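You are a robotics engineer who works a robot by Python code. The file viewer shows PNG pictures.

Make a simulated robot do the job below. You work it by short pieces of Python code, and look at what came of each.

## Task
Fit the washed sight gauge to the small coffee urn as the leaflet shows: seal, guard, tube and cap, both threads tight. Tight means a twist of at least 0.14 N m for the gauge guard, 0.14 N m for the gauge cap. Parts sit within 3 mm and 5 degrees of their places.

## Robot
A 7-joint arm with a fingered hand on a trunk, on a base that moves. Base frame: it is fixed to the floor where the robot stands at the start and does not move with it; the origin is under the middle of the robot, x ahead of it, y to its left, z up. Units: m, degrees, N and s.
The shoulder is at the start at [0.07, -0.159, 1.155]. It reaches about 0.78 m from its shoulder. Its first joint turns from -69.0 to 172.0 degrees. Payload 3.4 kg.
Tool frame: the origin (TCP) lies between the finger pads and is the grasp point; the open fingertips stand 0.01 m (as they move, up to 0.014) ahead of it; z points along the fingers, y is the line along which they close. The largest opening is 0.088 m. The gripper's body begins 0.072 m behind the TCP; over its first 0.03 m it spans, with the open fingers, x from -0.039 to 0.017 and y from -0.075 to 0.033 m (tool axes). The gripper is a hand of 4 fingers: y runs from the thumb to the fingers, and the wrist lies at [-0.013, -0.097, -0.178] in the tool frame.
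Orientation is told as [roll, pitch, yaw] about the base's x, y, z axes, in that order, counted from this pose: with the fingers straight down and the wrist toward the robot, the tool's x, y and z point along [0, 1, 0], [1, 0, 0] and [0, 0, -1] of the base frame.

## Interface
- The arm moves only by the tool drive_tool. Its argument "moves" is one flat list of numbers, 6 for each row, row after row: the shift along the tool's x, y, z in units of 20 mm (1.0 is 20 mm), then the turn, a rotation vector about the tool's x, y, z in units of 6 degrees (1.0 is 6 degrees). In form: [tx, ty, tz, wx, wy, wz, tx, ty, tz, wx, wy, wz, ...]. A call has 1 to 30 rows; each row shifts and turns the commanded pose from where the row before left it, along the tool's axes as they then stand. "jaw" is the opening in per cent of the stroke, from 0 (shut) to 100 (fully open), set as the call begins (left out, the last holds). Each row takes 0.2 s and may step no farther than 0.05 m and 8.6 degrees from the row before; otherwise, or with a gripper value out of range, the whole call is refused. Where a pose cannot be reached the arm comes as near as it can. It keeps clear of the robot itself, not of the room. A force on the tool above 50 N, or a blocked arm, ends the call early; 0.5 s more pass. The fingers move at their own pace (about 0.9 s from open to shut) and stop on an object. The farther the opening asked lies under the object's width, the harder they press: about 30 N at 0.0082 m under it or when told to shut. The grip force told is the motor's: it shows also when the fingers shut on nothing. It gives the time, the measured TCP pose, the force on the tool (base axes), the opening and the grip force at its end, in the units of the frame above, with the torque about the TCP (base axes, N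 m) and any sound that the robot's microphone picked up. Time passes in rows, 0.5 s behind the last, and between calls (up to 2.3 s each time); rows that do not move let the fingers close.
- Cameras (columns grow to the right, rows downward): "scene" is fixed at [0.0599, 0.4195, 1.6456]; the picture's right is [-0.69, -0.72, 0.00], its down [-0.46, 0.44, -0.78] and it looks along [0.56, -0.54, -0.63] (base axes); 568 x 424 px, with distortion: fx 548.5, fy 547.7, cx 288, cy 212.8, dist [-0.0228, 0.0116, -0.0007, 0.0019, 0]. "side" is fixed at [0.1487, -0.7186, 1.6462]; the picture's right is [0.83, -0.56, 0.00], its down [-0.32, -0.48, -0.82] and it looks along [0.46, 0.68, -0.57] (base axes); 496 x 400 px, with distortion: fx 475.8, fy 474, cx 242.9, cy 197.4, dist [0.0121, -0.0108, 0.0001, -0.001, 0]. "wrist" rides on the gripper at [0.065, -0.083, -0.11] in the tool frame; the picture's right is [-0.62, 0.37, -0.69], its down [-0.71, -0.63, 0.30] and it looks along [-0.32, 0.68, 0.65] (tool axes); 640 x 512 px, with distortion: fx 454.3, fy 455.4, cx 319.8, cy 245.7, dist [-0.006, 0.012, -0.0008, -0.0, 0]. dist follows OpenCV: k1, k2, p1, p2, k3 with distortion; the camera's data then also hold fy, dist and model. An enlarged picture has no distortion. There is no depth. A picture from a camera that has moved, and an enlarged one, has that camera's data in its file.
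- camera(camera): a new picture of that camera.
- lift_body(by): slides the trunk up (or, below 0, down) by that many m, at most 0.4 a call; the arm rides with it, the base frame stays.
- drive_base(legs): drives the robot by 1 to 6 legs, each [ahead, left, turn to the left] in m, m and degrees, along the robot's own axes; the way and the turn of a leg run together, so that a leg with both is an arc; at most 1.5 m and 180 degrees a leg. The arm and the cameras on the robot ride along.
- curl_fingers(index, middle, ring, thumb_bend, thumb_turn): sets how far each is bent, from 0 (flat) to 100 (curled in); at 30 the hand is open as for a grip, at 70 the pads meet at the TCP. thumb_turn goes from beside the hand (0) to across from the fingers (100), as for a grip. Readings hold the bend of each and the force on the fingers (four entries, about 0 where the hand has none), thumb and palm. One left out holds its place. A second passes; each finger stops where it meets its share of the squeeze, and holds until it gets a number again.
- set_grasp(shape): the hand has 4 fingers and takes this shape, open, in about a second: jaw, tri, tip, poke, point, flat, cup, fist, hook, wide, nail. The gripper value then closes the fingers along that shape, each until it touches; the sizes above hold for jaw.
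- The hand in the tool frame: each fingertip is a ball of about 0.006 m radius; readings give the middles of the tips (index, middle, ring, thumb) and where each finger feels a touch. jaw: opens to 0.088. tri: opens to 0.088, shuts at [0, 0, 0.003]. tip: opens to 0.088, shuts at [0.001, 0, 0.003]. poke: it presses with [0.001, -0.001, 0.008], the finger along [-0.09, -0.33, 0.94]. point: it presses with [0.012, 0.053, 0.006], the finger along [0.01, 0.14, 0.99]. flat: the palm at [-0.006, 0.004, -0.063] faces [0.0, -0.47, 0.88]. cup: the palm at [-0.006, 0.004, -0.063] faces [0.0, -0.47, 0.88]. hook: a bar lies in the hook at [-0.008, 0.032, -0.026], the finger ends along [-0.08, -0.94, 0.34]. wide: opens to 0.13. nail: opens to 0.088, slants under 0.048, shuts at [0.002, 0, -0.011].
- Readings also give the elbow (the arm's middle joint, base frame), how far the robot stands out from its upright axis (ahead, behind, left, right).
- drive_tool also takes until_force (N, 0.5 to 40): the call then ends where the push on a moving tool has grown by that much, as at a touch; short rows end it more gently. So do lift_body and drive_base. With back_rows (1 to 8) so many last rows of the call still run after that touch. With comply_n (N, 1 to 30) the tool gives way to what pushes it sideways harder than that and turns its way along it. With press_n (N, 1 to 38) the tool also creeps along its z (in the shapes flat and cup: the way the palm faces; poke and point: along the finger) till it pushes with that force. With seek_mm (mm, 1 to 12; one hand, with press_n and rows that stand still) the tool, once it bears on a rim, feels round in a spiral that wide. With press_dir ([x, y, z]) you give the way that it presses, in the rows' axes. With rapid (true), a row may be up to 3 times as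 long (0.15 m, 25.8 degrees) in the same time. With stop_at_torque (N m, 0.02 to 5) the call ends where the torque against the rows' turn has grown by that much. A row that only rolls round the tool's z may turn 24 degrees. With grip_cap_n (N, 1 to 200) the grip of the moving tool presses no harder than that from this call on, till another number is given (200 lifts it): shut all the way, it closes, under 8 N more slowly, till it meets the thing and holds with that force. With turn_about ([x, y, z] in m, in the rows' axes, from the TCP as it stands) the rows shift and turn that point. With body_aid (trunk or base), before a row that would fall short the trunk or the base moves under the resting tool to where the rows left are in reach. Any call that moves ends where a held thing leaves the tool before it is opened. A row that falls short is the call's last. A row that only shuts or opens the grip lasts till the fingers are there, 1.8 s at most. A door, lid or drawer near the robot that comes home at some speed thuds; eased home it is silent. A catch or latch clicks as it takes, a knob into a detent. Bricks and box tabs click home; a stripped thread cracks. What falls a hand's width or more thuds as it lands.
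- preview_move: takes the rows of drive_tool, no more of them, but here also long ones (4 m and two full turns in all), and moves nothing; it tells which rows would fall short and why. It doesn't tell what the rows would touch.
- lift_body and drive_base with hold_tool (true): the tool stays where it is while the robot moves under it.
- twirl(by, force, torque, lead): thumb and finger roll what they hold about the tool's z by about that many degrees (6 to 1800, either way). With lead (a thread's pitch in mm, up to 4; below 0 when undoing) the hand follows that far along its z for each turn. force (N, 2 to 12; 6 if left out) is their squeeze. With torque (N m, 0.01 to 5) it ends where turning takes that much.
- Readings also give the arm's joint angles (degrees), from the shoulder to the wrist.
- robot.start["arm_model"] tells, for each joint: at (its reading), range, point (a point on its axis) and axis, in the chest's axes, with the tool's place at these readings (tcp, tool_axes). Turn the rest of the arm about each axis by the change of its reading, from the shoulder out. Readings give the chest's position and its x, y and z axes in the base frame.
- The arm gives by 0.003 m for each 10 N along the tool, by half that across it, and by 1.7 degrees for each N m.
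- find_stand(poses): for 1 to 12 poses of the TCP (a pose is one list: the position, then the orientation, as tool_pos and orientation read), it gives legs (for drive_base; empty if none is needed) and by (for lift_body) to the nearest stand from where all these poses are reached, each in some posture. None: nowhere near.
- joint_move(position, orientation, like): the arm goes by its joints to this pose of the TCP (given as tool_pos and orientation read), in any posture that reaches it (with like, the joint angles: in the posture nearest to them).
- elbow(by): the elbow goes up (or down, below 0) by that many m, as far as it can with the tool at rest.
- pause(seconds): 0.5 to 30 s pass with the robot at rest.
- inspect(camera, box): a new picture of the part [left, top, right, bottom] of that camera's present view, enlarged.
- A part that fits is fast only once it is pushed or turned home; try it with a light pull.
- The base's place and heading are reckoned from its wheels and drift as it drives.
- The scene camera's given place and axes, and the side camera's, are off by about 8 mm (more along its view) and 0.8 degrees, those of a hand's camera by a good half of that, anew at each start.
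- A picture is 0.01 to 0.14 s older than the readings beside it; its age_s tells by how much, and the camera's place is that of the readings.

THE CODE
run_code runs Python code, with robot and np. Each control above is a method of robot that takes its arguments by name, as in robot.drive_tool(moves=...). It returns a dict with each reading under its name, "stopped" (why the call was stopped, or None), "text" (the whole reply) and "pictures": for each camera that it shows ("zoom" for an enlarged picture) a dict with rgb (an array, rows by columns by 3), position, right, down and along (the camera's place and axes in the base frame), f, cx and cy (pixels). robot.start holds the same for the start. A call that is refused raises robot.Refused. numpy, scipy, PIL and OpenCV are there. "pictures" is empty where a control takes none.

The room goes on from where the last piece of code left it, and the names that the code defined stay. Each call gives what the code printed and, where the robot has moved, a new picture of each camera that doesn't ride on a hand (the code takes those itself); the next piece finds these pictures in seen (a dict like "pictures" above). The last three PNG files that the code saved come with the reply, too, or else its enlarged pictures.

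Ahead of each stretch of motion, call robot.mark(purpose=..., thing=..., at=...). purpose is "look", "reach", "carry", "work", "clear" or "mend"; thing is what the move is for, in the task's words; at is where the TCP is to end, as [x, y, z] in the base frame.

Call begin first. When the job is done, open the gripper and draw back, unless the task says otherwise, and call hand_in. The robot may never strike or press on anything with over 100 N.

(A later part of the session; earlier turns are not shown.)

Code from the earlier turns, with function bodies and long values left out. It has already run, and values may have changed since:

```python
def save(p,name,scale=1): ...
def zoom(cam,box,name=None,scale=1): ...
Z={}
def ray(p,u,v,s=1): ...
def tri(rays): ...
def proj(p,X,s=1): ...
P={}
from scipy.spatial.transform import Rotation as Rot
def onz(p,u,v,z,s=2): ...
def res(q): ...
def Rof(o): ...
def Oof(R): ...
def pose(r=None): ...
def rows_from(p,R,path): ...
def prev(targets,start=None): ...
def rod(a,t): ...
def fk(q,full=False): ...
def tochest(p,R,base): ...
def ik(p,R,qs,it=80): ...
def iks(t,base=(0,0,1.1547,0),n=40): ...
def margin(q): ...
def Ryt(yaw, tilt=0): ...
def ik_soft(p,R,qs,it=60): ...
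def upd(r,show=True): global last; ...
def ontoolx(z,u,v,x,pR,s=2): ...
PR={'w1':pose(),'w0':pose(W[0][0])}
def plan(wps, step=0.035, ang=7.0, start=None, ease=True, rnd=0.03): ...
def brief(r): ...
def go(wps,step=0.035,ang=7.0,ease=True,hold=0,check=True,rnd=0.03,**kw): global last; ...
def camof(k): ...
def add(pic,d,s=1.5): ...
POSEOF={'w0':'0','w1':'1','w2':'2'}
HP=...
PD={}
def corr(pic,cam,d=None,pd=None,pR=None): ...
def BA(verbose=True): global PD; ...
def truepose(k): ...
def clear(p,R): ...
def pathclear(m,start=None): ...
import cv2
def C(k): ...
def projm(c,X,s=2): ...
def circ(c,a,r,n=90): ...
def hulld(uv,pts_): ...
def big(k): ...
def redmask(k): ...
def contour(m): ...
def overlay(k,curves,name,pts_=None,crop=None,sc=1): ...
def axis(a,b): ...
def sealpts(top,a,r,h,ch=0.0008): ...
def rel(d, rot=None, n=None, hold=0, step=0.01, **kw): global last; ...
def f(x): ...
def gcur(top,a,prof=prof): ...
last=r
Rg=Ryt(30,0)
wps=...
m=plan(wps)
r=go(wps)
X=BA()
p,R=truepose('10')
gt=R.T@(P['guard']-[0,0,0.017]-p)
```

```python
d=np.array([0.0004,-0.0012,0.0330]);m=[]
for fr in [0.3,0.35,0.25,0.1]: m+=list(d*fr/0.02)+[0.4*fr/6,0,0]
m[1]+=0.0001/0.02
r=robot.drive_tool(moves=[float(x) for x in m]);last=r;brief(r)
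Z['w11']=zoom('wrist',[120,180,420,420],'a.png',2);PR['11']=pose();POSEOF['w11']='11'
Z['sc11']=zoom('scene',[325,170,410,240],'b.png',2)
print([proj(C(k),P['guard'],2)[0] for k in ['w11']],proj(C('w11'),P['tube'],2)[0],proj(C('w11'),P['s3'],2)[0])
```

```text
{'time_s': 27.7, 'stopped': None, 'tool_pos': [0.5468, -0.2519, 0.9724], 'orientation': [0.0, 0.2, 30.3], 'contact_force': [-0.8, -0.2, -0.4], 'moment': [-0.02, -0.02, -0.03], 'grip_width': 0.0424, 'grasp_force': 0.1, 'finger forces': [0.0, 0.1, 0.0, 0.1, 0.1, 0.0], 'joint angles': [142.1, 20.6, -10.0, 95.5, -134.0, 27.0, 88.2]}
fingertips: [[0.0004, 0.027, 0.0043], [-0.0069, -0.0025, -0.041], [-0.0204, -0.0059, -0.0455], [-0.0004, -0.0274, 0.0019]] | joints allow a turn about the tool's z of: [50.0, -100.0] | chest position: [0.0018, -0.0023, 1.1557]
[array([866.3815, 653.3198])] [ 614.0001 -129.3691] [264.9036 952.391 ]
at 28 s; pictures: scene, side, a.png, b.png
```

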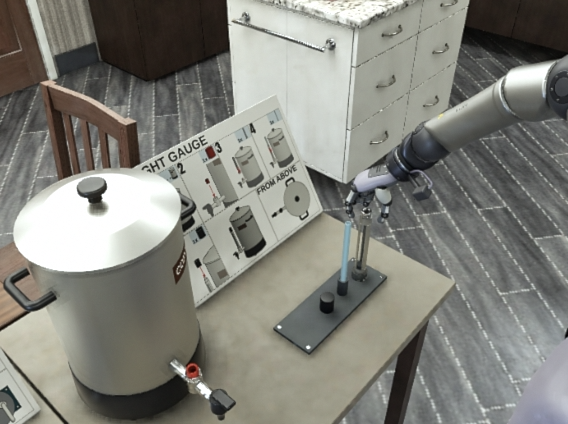

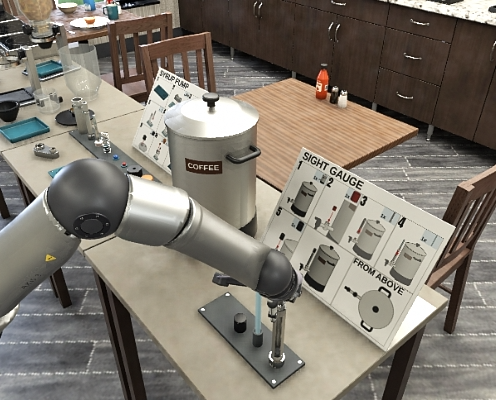

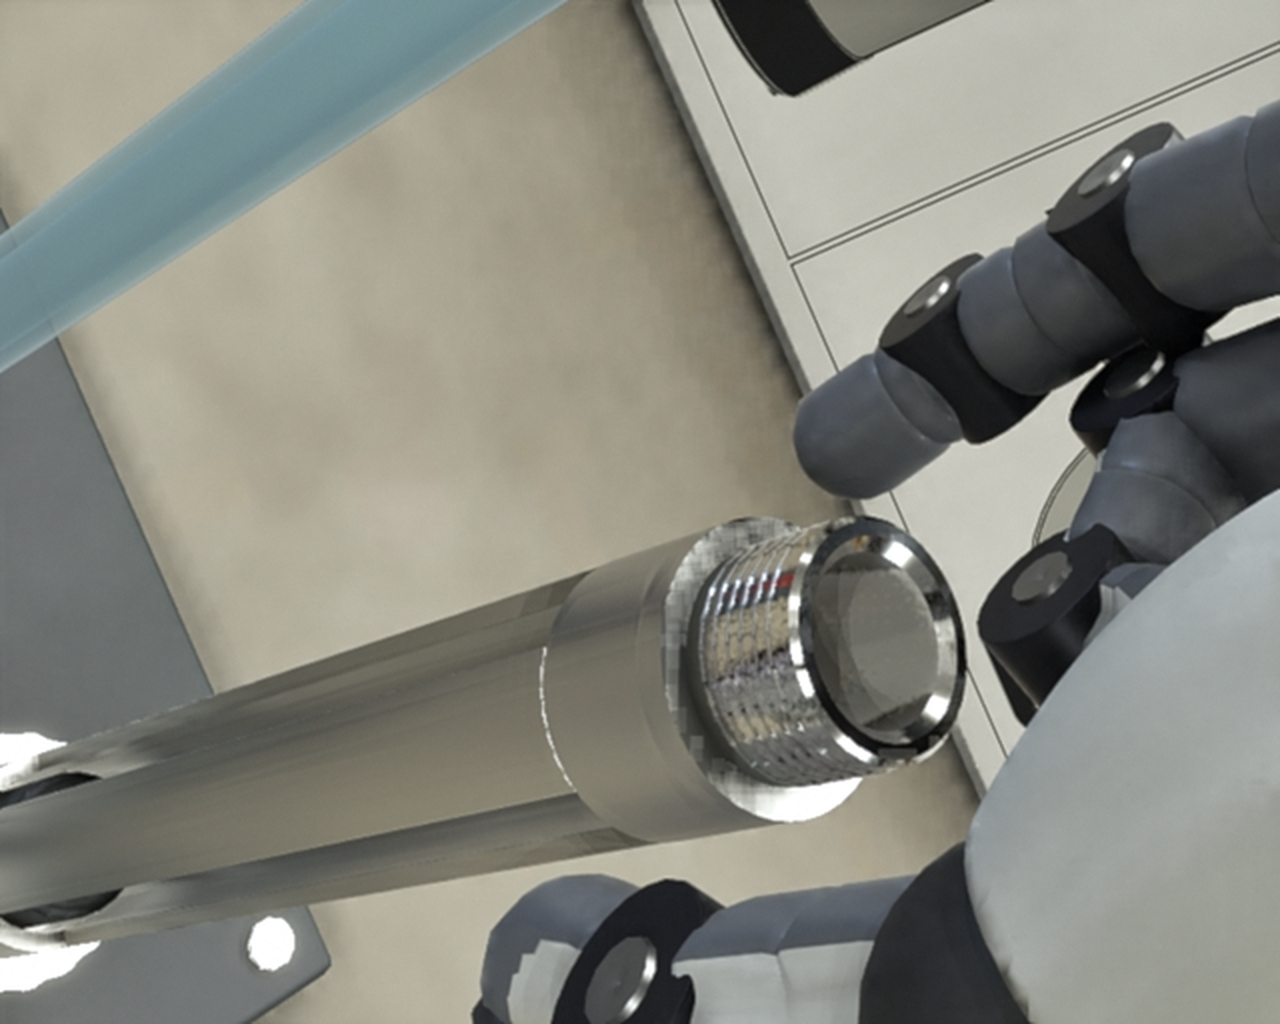

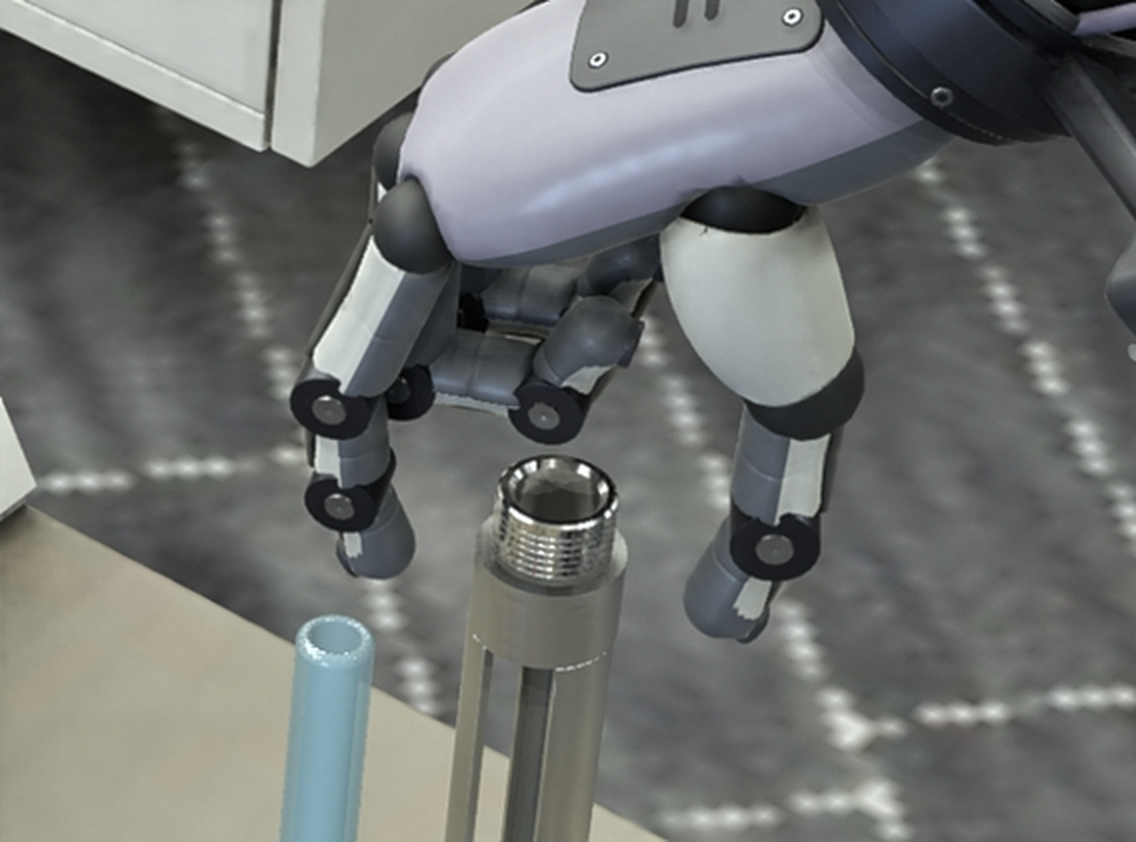

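```python
HP['i11']=('11',X['i10'],0.0002);HP['t11']=('11',X['t10'],0.0002)
add('w11',{'guard':(879,642),'s3':(271,944)},2.5);add('sc11',{'i11':(380,546),'t11':(717,603)},2)
for k in ['w6','w7','w8','w9']: POSEOF.pop(k,None)
X=BA(False)
p,R=truepose('11');gt=R.T@(P['guard']-[0,0,0.017]-p);print('grip point in tool',gt,'tilt',np.degrees(R.T@np.array([0,0,-1.]))[:2],PD['11'])
d=gt-np.array([0.0003,-0.0009,0.003]);print(d)
if np.abs(d).max()<0.002:
    d=np.where(np.abs(d)>0.0004,d,0)
    r=robot.drive_tool(moves=[float(x) for x in list(d/0.02)+[0,0,0]+[0]*24],jaw=0,grip_cap_n=14);last=r;brief(r)
    Z['w12']=zoom('wrist',[0,200,400,500],'a.png',2);PR['12']=pose()
    Z['sc12']=zoom('scene',[300,180,420,300],'b.png',2)
```

```text
grip point in tool [ 0.0005 -0.0006  0.0034] tilt [-0.0027  0.3169] [ 0.0001 -0.0003 -0.0011 -0.001   0.0018 -0.0013]
[0.0002 0.0003 0.0004]
{'time_s': 30.2, 'stopped': None, 'tool_pos': [0.5468, -0.2519, 0.9721], 'orientation': [0.0, 0.1, 30.3], 'contact_force': [-0.1, 0.4, -1.0], 'moment': [0.01, -0.03, 0.01], 'grip_width': 0.0165, 'grasp_force': 14.0, 'finger forces': [13.6, 0.1, 0.0, 0.0, 13.5, 0.0], 'joint angles': [142.1, 20.7, -10.0, 95.5, -134.0, 27.0, 88.1]}
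mean force: [0.11, 0.07, -0.05] | fingertips: [[0.0003, 0.0125, 0.0032], [-0.0066, -0.0029, -0.0489], [-0.0211, -0.0043, -0.0531], [-0.0005, -0.0181, 0.0018]] | touch: [[-0.0001, 0.0088, 0.0026], -, -, [0.0008, -0.014, 0.0015]] | joints allow a turn about the tool's z of: [50.0, -100.0] | chest position: [0.0018, -0.0023, 1.1557]
at 30 s; pictures: scene, side, a.png, b.png
```

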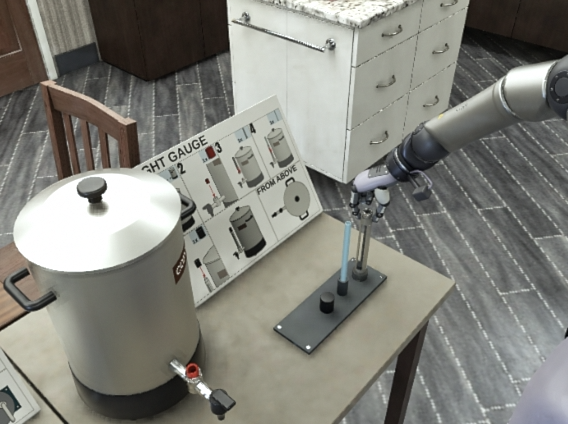

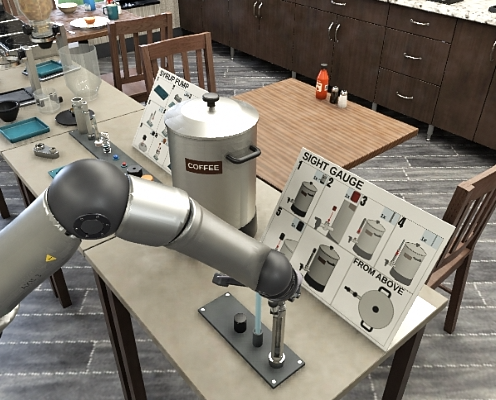

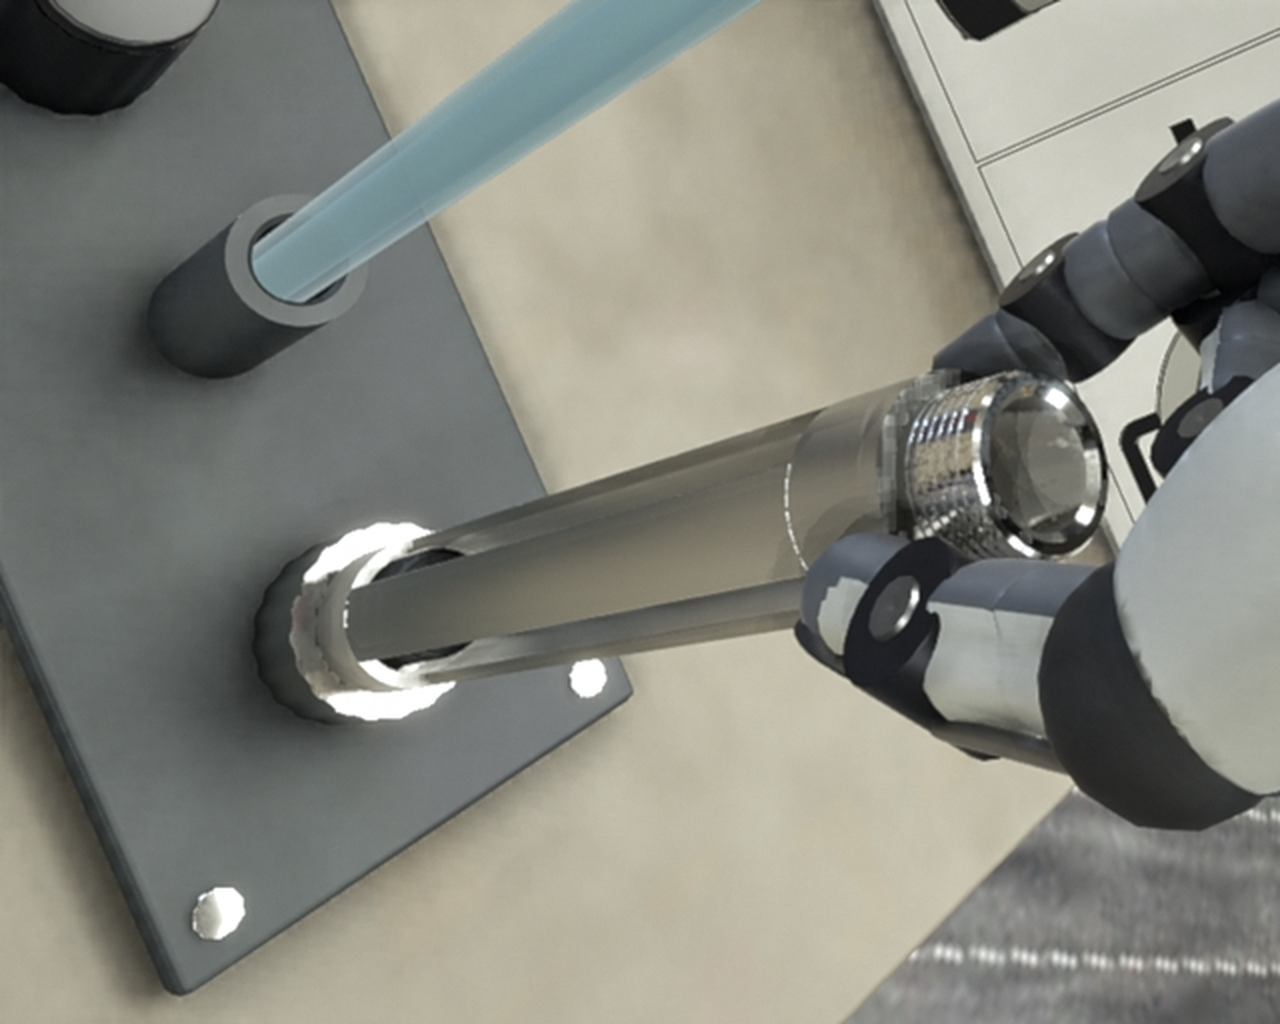

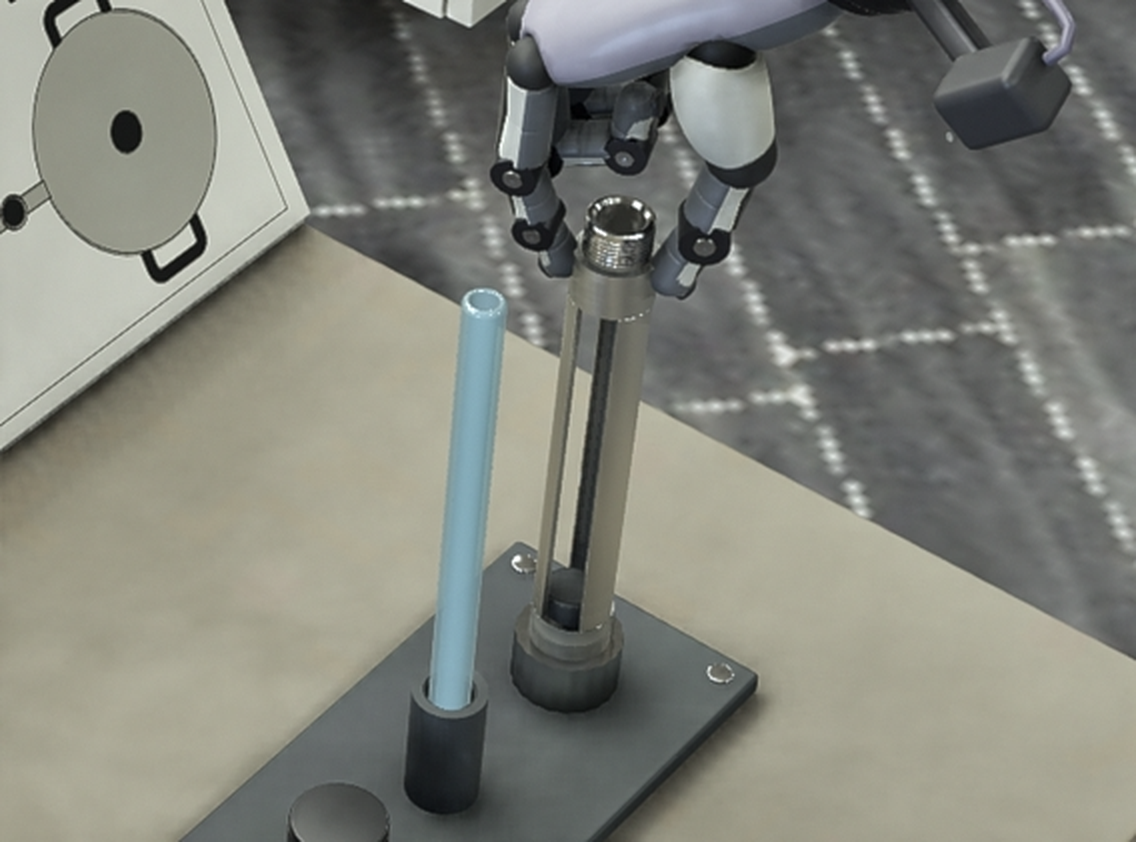

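```python
p,R=pose()
Rq=Ryt(85,0);gofs=np.array([0.0003,-0.002,0])
tg=np.array([P['sock'][0],P['sock'][1],1.118])-Rq@gofs
wps=[(p+[0,0,0.075],Ryt(30,0)),([0.48,-0.215,1.10],Ryt(35,0)),([0.48,0.05,1.135],Ryt(75,0)),(tg+[0,-0.0,0.02],Rq),(tg,Rq)]
m=plan(wps,step=0.028,rnd=0.022);print(len(m)//6,pathclear(m),robot.preview_move(moves=m)['text'])
pp,RR=pose();pa=[]
for row in np.array(m).reshape(-1,6):
    pp=pp+RR@row[:3]*0.02;RR=RR@Rot.from_rotvec(np.radians(row[3:]*6)).as_matrix();pa.append(pp)
pa=np.array(pa);print(pa.round(3),np.linalg.norm(pa[:,:2]-P['tube'][:2],axis=1).min())
for y_ in [60,40,20,0]:
    mm=rows_from(*pose(),[(np.array(w[0]),w[1]) for w in wps]+[(tg-[0,0,0.03],Rq),(tg-[0,0,0.03],Ryt(y_,0))])
    print(y_,robot.preview_move(moves=mm)['text'].split('\n')[0],clear(tg-[0,0,0.03],Ryt(y_,0))['urn'])
```

```text
23 {'urn': 0.008, 'handle': 0.119, 'tube': 0.03, 'guard': 0.005} every row is in reach
fingertips at the last pose, as now bent (base frame): [[0.519, 0.195, 1.115], [0.525, 0.179, 1.166], [0.538, 0.176, 1.171], [0.516, 0.165, 1.116]]
[[ 0.547 -0.252  0.986]
 [ 0.547 -0.252  1.013]
 [ 0.545 -0.251  1.039]
 [ 0.532 -0.244  1.059]
 [ 0.512 -0.233  1.075]
 [ 0.492 -0.222  1.09 ]
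 [ 0.481 -0.204  1.101]
 [ 0.48  -0.177  1.105]
 [ 0.48  -0.15   1.109]
 [ 0.48  -0.123  1.112]
 [ 0.48  -0.096  1.116]
 [ 0.48  -0.069  1.119]
 [ 0.48  -0.042  1.123]
 [ 0.48  -0.014  1.127]
 [ 0.48   0.013  1.13 ]
 [ 0.48   0.04   1.134]
 [ 0.485  0.067  1.135]
 [ 0.492  0.093  1.136]
 [ 0.499  0.12   1.137]
 [ 0.506  0.146  1.137]
 [ 0.513  0.173  1.138]
 [ 0.516  0.182  1.128]
 [ 0.516  0.182  1.118]] 0.04935360999867903
60 every row is in reach -0.005346908971925496
40 would fall short: row 7 (row 7: the arm would meet the robot's body; short by 0.0 m and 25.0 degrees; another posture of the arm reaches the last pose; with body_aid the robot looks for a place from which the rows are in reach) -0.005627988968913214
20 would fall short: row 7 (row 7: the arm would meet the robot's body; short by 0.0 m and 46.0 degrees; another posture of the arm reaches the last pose; with body_aid the robot looks for a place from which the rows are in reach) 0.0037177867868023046
0 would fall short: row 7 (row 7: the arm would meet the robot's body; short by 0.0 m and 62.0 degrees; another posture of the arm reaches the last pose; with body_aid the robot looks for a place from which the rows are in reach) 0.0018072082962087904
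at 30 s; pictures: scene, side
```

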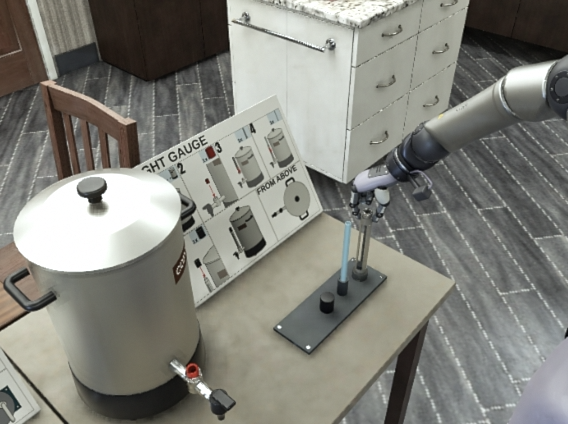

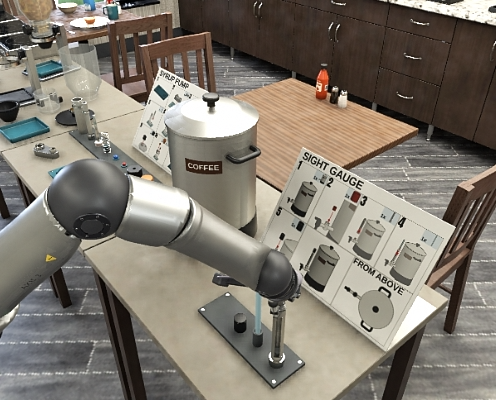

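```python
def shifted(w,b):
    Rb=rod(np.array([0,0,1.]),np.radians(b[3]));return Rb.T@(np.array(w[0],float)-np.array(b[:3])),Rb.T@w[1]
p,R=pose();S=np.r_[P['sock'][:2],0]
for b in [(0,0,0,0),(0,0.10,0,0),(0.04,0.12,0,0),(0.03,0.16,0,0),(0,0.20,0,0),(0.04,0.12,0.06,0),(0.03,0.16,0.06,0),(0.0,0.16,0.06,0)]:
    base=[(p+[0,0,0.075],R),(np.array([0.48,-0.215,1.10]),Ryt(35,0))]+[shifted(w,b) for w in [([0.48,0.05,1.135],Ryt(75,0)),(tg,Rq)]]
    out=[]
    for y_ in [50,30,10]:
        t=robot.preview_move(moves=rows_from(p,R,base+[shifted(w,b) for w in [(tg-[0,0,0.03],Rq),(tg-[0,0,0.03],Ryt(y_,0))]]))['text'];out.append((y_,t.startswith('every')))
    for y_ in [40,60,85]:
        t=robot.preview_move(moves=rows_from(p,R,base[:2]+[shifted(w,b) for w in [([0.5,0.0,1.25],Ryt(y_,0)),(S+[0,0,1.295],Ryt(y_,0)),(S+[0,0,1.11],Ryt(85,0))]]))['text'];out.append(('tube',y_,True if t.startswith('every') else t[18:110]))
    print(b,out)
```

```text
(0, 0, 0, 0) [(50, False), (30, False), (10, False), ('tube', 40, "row 3, 4, 5 (row 3: the arm would meet the robot's body; short by 0.178 m and 3.0 degrees; a"), ('tube', 60, "row 4, 5 (row 4: the arm would meet the robot's body; short by 0.057 m and 0.0 degrees; anot"), ('tube', 85, 'row 4, 5 (row 4: the arm is stretched; short by 0.05 m and 0.0 degrees; another posture of t')]
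(0, 0.1, 0, 0) [(50, True), (30, False), (10, False), ('tube', 40, "row 3, 4, 5 (row 3: the arm would meet the robot's body; short by 0.089 m and 2.0 degrees; a"), ('tube', 60, True), ('tube', 85, True)]
(0.04, 0.12, 0, 0) [(50, True), (30, True), (10, False), ('tube', 40, "row 3, 4, 5 (row 3: the arm would meet the robot's body; short by 0.114 m and 3.0 degrees; a"), ('tube', 60, "row 3, 4, 5 (row 3: the arm would meet the robot's body; short by 0.077 m and 10.0 degrees; "), ('tube', 85, True)]
(0.03, 0.16, 0, 0) [(50, True), (30, True), (10, False), ('tube', 40, "row 3, 4, 5 (row 3: the arm would meet the robot's body; short by 0.06 m and 2.0 degrees; an"), ('tube', 60, "row 4, 5 (row 4: the arm would meet the robot's body; short by 0.121 m and 0.0 degrees; anot"), ('tube', 85, True)]
(0, 0.2, 0, 0) [(50, True), (30, True), (10, False), ('tube', 40, True), ('tube', 60, True), ('tube', 85, True)]
(0.04, 0.12, 0.06, 0) [(50, True), (30, True), (10, False), ('tube', 40, "row 3, 4, 5 (row 3: the arm would meet the robot's body; short by 0.074 m and 3.0 degrees; a"), ('tube', 60, "row 3, 4, 5 (row 3: the arm would meet the robot's body; short by 0.029 m and 5.0 degrees; a"), ('tube', 85, True)]
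(0.03, 0.16, 0.06, 0) [(50, True), (30, True), (10, False), ('tube', 40, "row 3, 4, 5 (row 3: the arm would meet the robot's body; short by 0.034 m and 2.0 degrees; a"), ('tube', 60, True), ('tube', 85, True)]
(0.0, 0.16, 0.06, 0) [(50, True), (30, True), (10, False), ('tube', 40, True), ('tube', 60, True), ('tube', 85, True)]
at 30 s; pictures: scene, side
```

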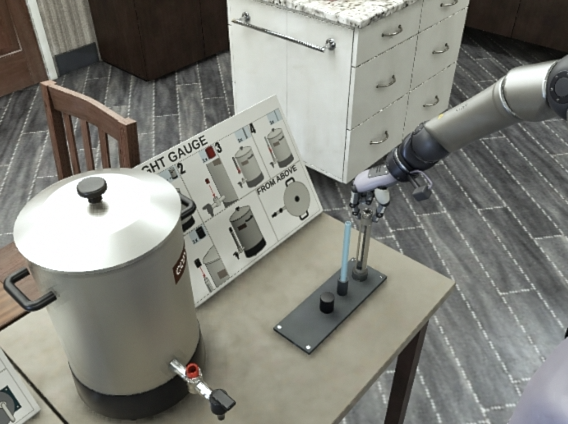

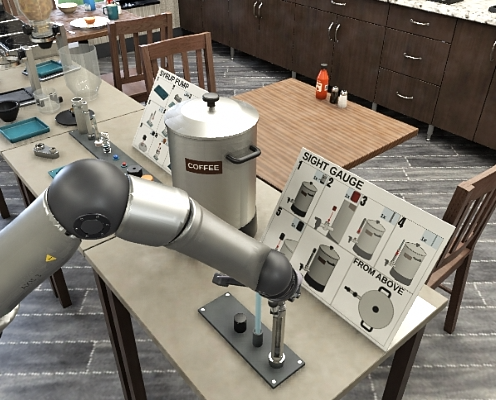

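```python
robot.mark(purpose='carry',thing='gauge guard',at=[0.5156,0.182,1.095])
p,R=pose()
wps=[(p+[0,0,0.075],Ryt(30,0)),([0.478,-0.22,1.10],Ryt(42,0)),([0.478,-0.11,1.135],Ryt(70,0))]
r=go(wps,step=0.026,rnd=0.022)
Z['w13']=zoom('wrist',[0,200,400,500],'a.png',2);PR['13']=pose()
```

```text
{'time_s': 33.3, 'stopped': None, 'tool_pos': [0.4783, -0.1101, 1.1352], 'orientation': [0.2, 0.2, 69.8], 'contact_force': [0.5, -0.2, 0.6], 'moment': [-0.03, -0.01, -0.01], 'grip_width': 0.0151, 'grasp_force': 14.1, 'finger forces': [12.3, 0.0, 0.0, 0.0, 12.2, 0.1], 'joint angles': [162.0, -0.2, -8.2, 97.4, -136.0, 63.7, 82.8]}
fingertips: [[0.0013, 0.0096, 0.0023], [-0.0068, -0.0037, -0.0492], [-0.0207, -0.0045, -0.054], [0.0003, -0.0147, 0.0019]] | touch: [[0.0011, 0.0068, 0.0032], -, -, [0.0015, -0.0117, 0.0027]] | joints allow a turn about the tool's z of: [20.0, -90.0] | chest position: [0.0012, -0.0014, 1.1554]
at 33 s; pictures: scene, side, a.png
```

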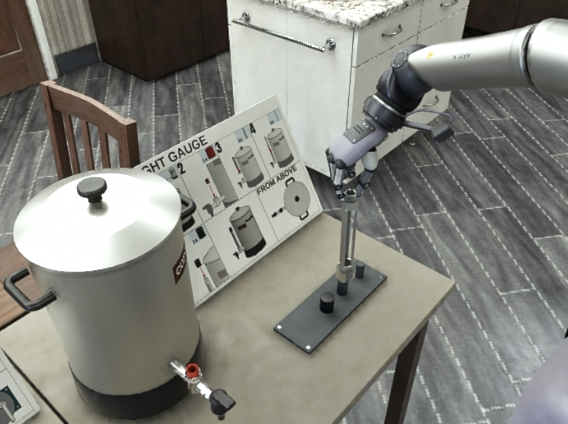

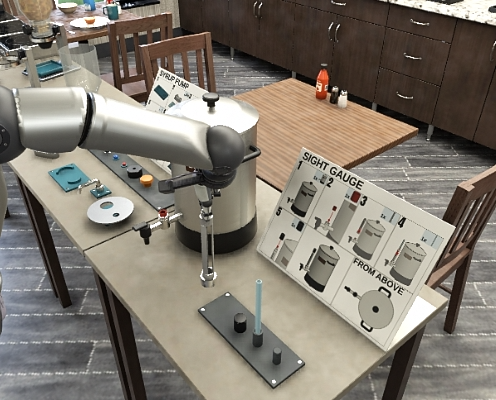

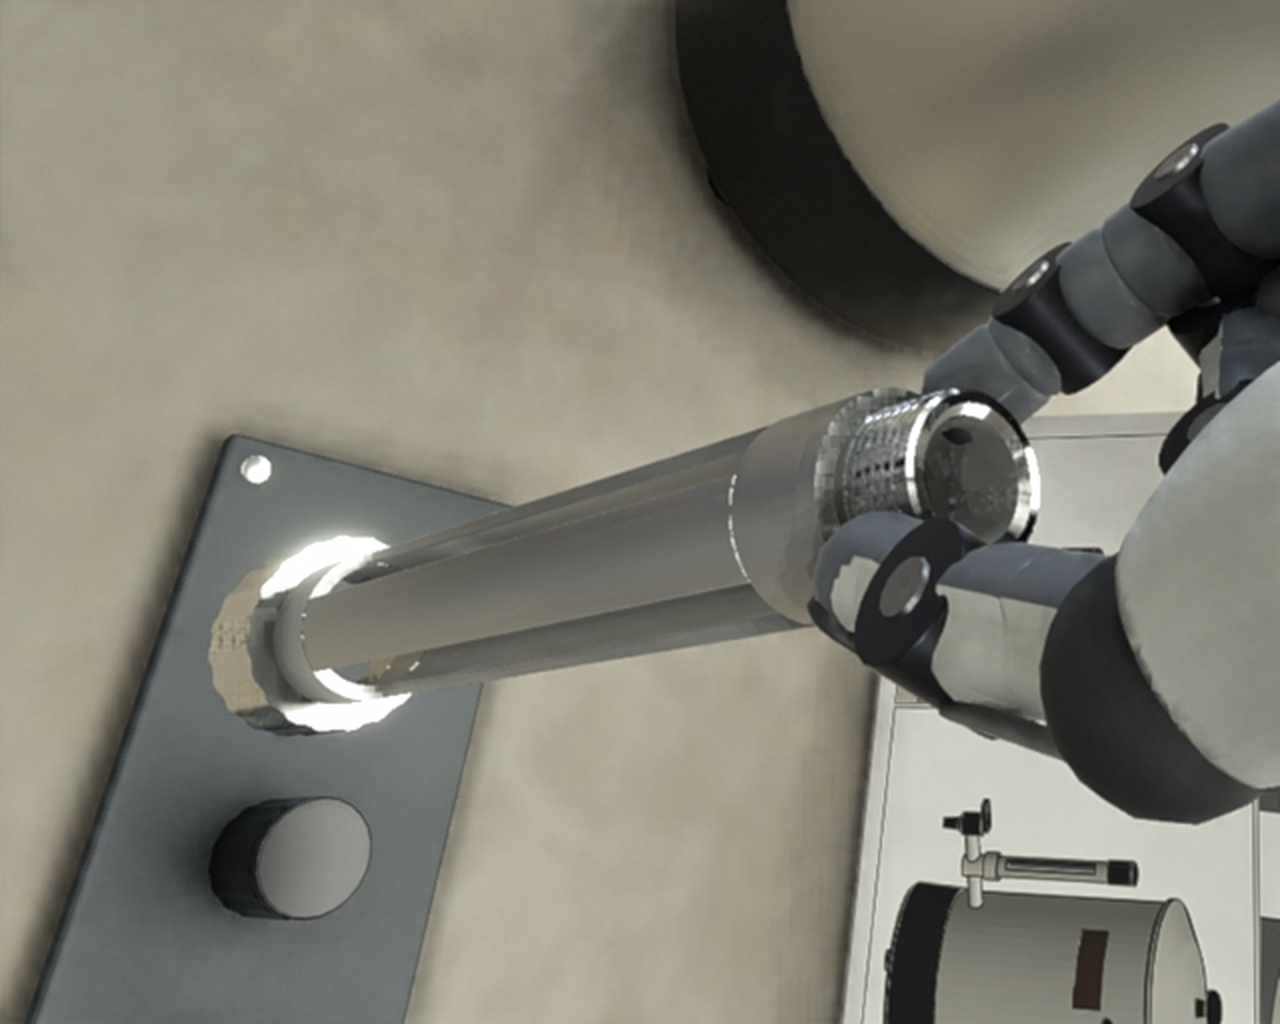

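```python
Z['sc13']=zoom('scene',[310,160,390,225],'a.png',2)
Z['sc13b']=zoom('scene',[290,170,410,295],'b.png',2)
Z['si13']=zoom('side',[150,180,270,300],'c.png',2)
```

```text
at 33 s; pictures: a.png, b.png, c.png
```

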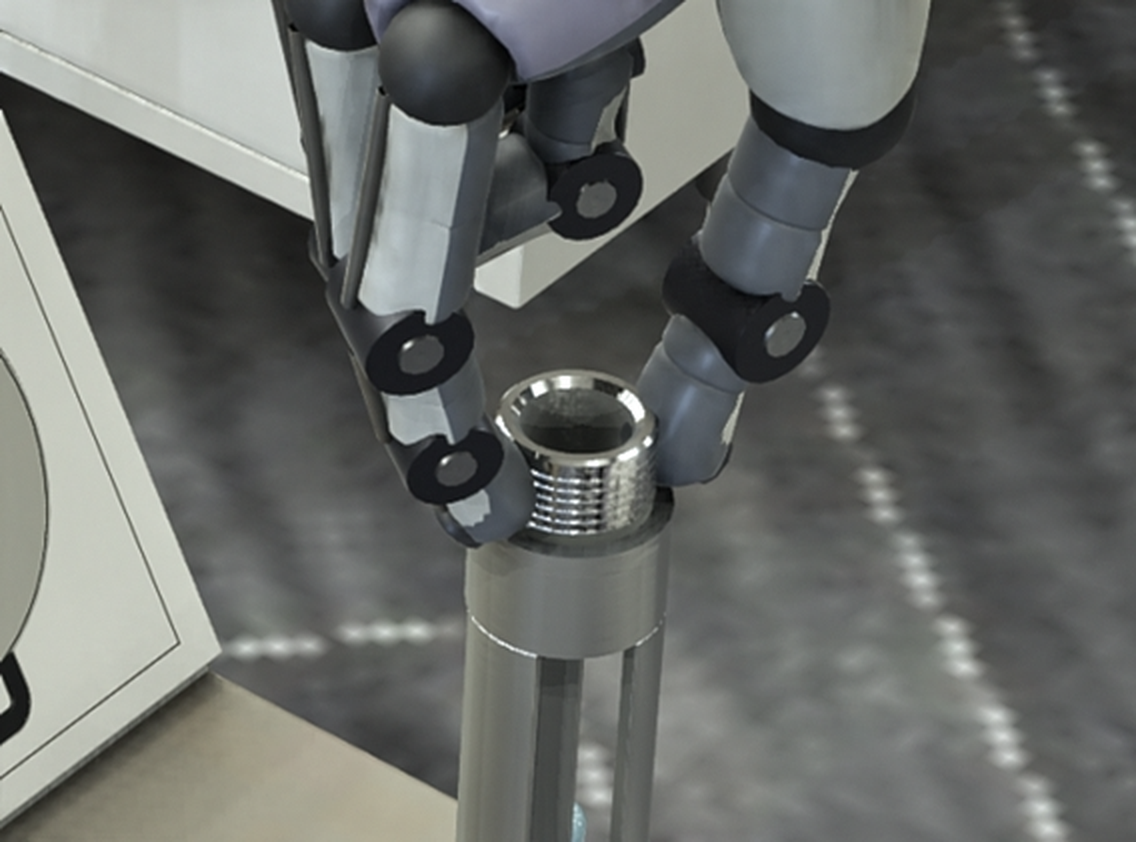

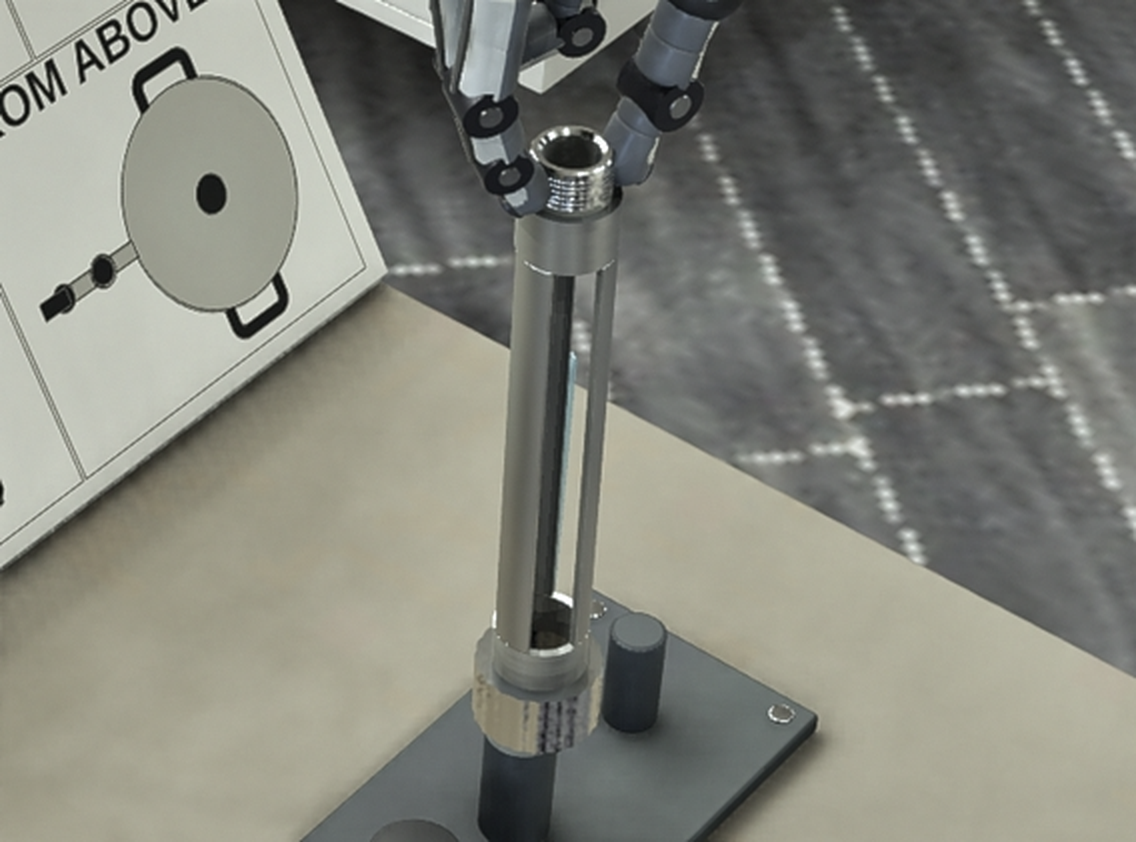

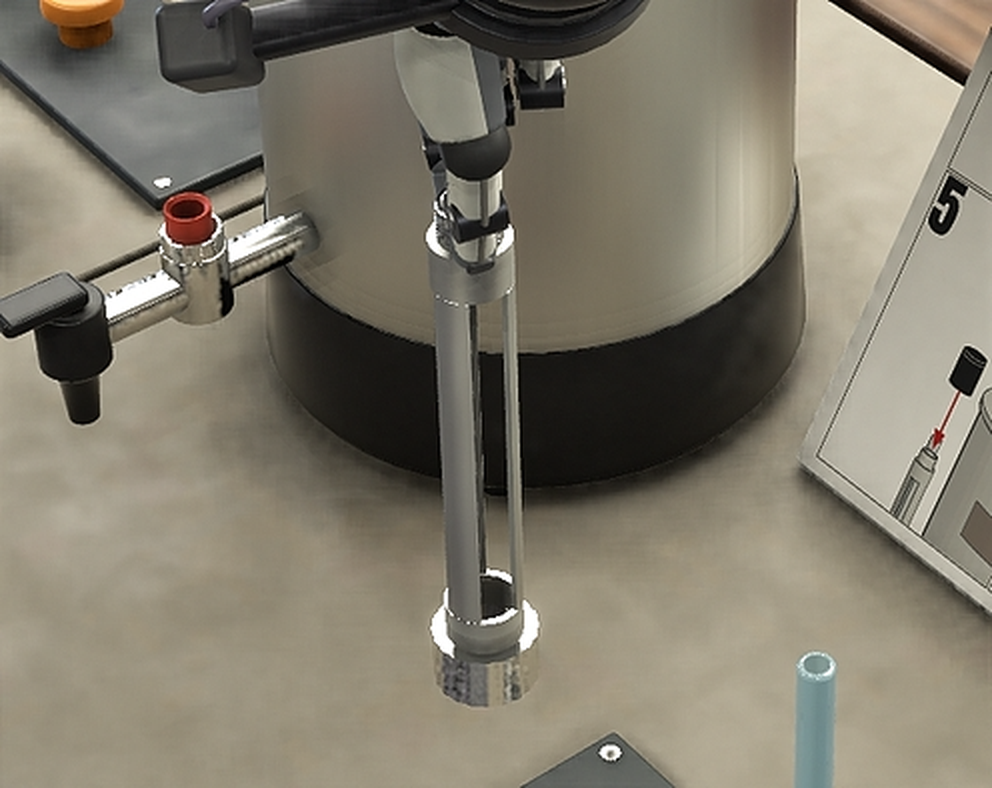

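```python
r=robot.pause(seconds=1.0);last=r;brief(r)
Z['w14']=zoom('wrist',[0,200,400,500],'a.png',2)
def shift(k1,k2,box):
    a_=cv2.cvtColor(big(k1),cv2.COLOR_RGB2GRAY).astype(np.float32);b_=cv2.cvtColor(big(k2),cv2.COLOR_RGB2GRAY).astype(np.float32)
    t=a_[box[1]:box[3],box[0]:box[2]];m_=cv2.matchTemplate(b_,t,cv2.TM_CCOEFF_NORMED);_,v,_,l=cv2.minMaxLoc(m_)
    x,y=l;sx=(m_[y,x-1]-m_[y,x+1])/(2*(m_[y,x-1]-2*m_[y,x]+m_[y,x+1]));sy=(m_[y-1,x]-m_[y+1,x])/(2*(m_[y-1,x]-2*m_[y,x]+m_[y+1,x]))
    return round(float(x+sx-box[0]),2),round(float(y+sy-box[1]),2),round(v,3)
print(shift('w13','w14',(900,395,1045,510)),shift('w13','w14',(700,450,790,600)),shift('w13','w14',(250,530,420,740)))
```

```text
{'time_s': 34.3, 'stopped': None, 'tool_pos': [0.4781, -0.1102, 1.1353], 'orientation': [0.1, 0.2, 69.8], 'contact_force': [-0.5, 0.3, -0.8], 'moment': [-0.03, 0.0, 0.02], 'grip_width': 0.0151, 'grasp_force': 13.9, 'finger forces': [12.4, 0.0, 0.0, 0.1, 12.3, 0.0], 'joint angles': [162.1, -0.2, -8.2, 97.4, -136.0, 63.6, 82.7]}
mean force: [0.04, 0.05, -0.97] | fingertips: [[0.0013, 0.0096, 0.0023], [-0.0068, -0.0037, -0.0492], [-0.0207, -0.0045, -0.054], [0.0003, -0.0147, 0.0019]] | touch: [[0.0016, 0.0067, 0.0032], -, -, [0.0011, -0.0115, 0.0023]] | chest position: [0.0012, -0.0013, 1.1554]
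(-0.1, -0.13, 0.986) (0.22, 0.38, 0.907) (3.1, 1.77, 0.991)
at 34 s; pictures: scene, side, a.png
```

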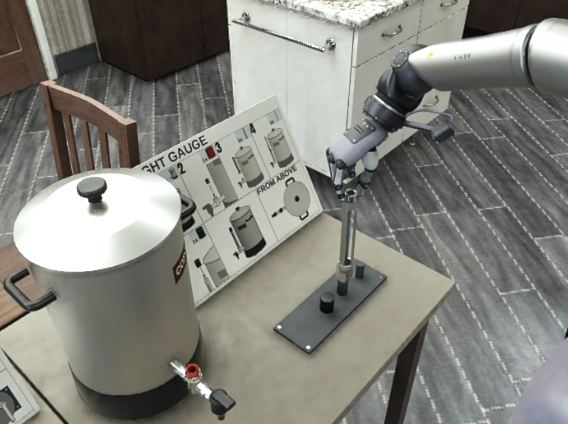

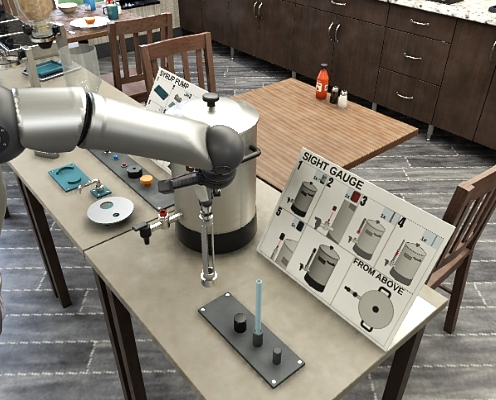

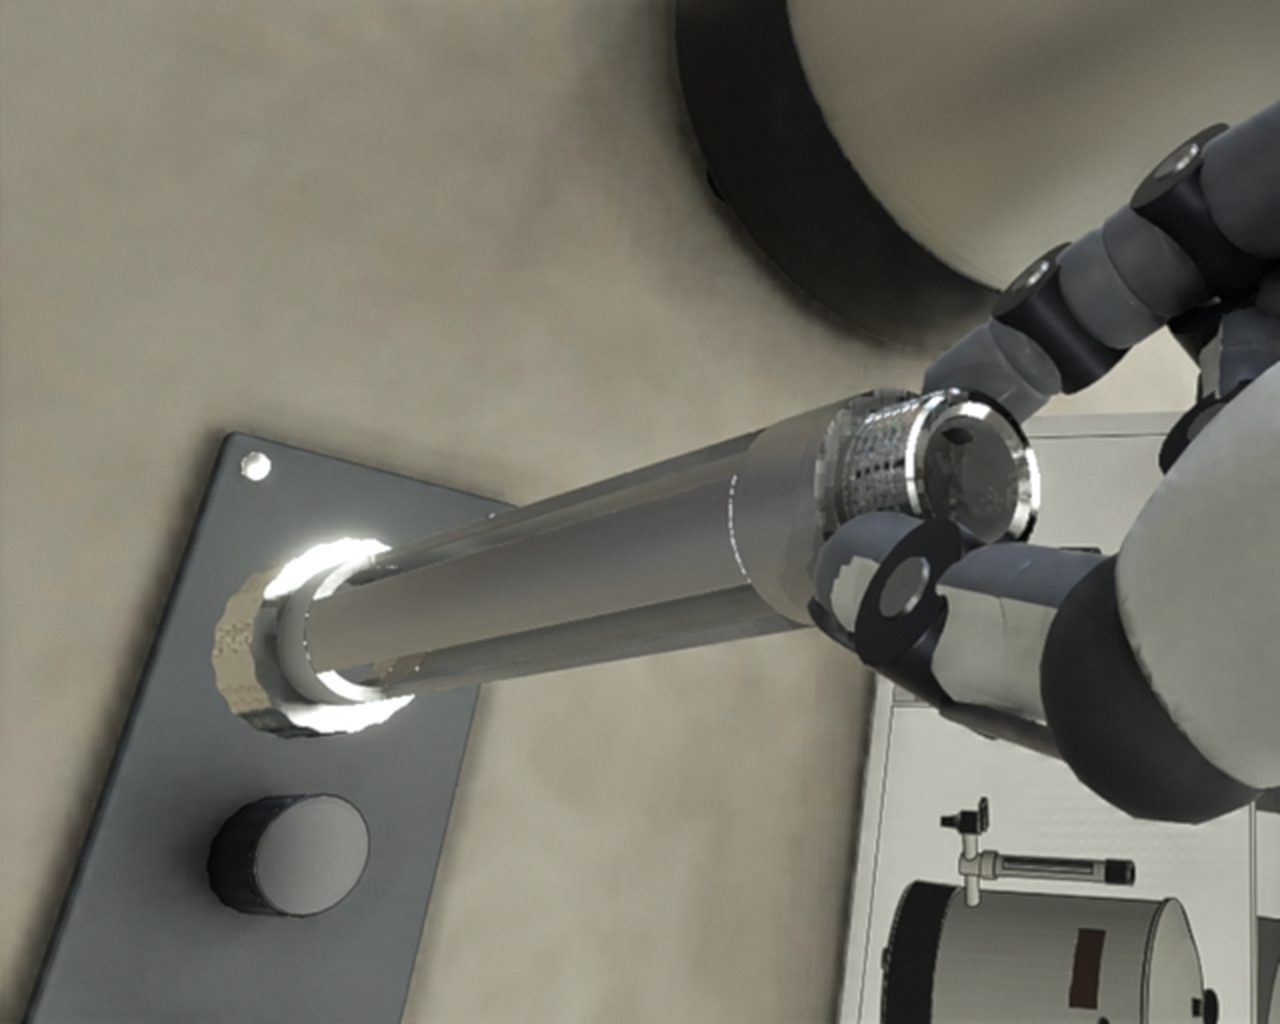

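```python
r=robot.drive_base(legs=[[0.0,0.19,0.0]]);last=r;print(r['text'])
Z['w15']=zoom('wrist',[0,200,400,500],'a.png',2);PR['15']=pose()
print(shift('w14','w15',(900,395,1045,510)))
Z['sc15']=zoom('scene',[170,215,320,400],'b.png',2)
Z['si15']=zoom('side',[110,130,230,260],'c.png',2)
```

```text
time_s: 36.3
tool_pos: [0.4791, 0.0784, 1.1363]
orientation: [0.1, 0.2, 69.7]
contact_force: [-0.6, 0.2, -1.0]
moment: [0.0, 0.01, 0.03]
grip_width: 0.0139
grasp_force: 13.9
shape: tip
bend: [66.0, 100.0, 100.0, 61.0, 100.0]
finger forces: [12.5, 0.0, 0.1, 0.1, 12.3, 0.0]
fingertips: [[0.002, 0.0099, 0.0033], [-0.0065, -0.0016, -0.0487], [-0.0211, -0.0025, -0.0549], [0.0013, -0.0149, 0.0019]]
touch: [[0.0027, 0.0062, 0.0028], -, -, [0.0011, -0.0114, 0.0024]]
joint angles: [162.1, -0.2, -8.2, 97.4, -136.0, 63.6, 82.7]
elbow: [0.1832, 0.0263, 1.4116]
trunk travel left (down, up): [-0.778, 0.062]
robot x, y, heading: [0.0027, 0.1885, -0.3]
stands out: [0.523, 0.225, 0.228, 0.264]
chest position: [0.0014, 0.1889, 1.1553]
chest axes: [[1.0, -0.0027, -0.0005], [0.0027, 1.0, -0.0001], [0.0005, 0.0001, 1.0]]
(-3.22, -4.17, 0.907)
at 36 s; pictures: scene, side, a.png, b.png, c.png
```

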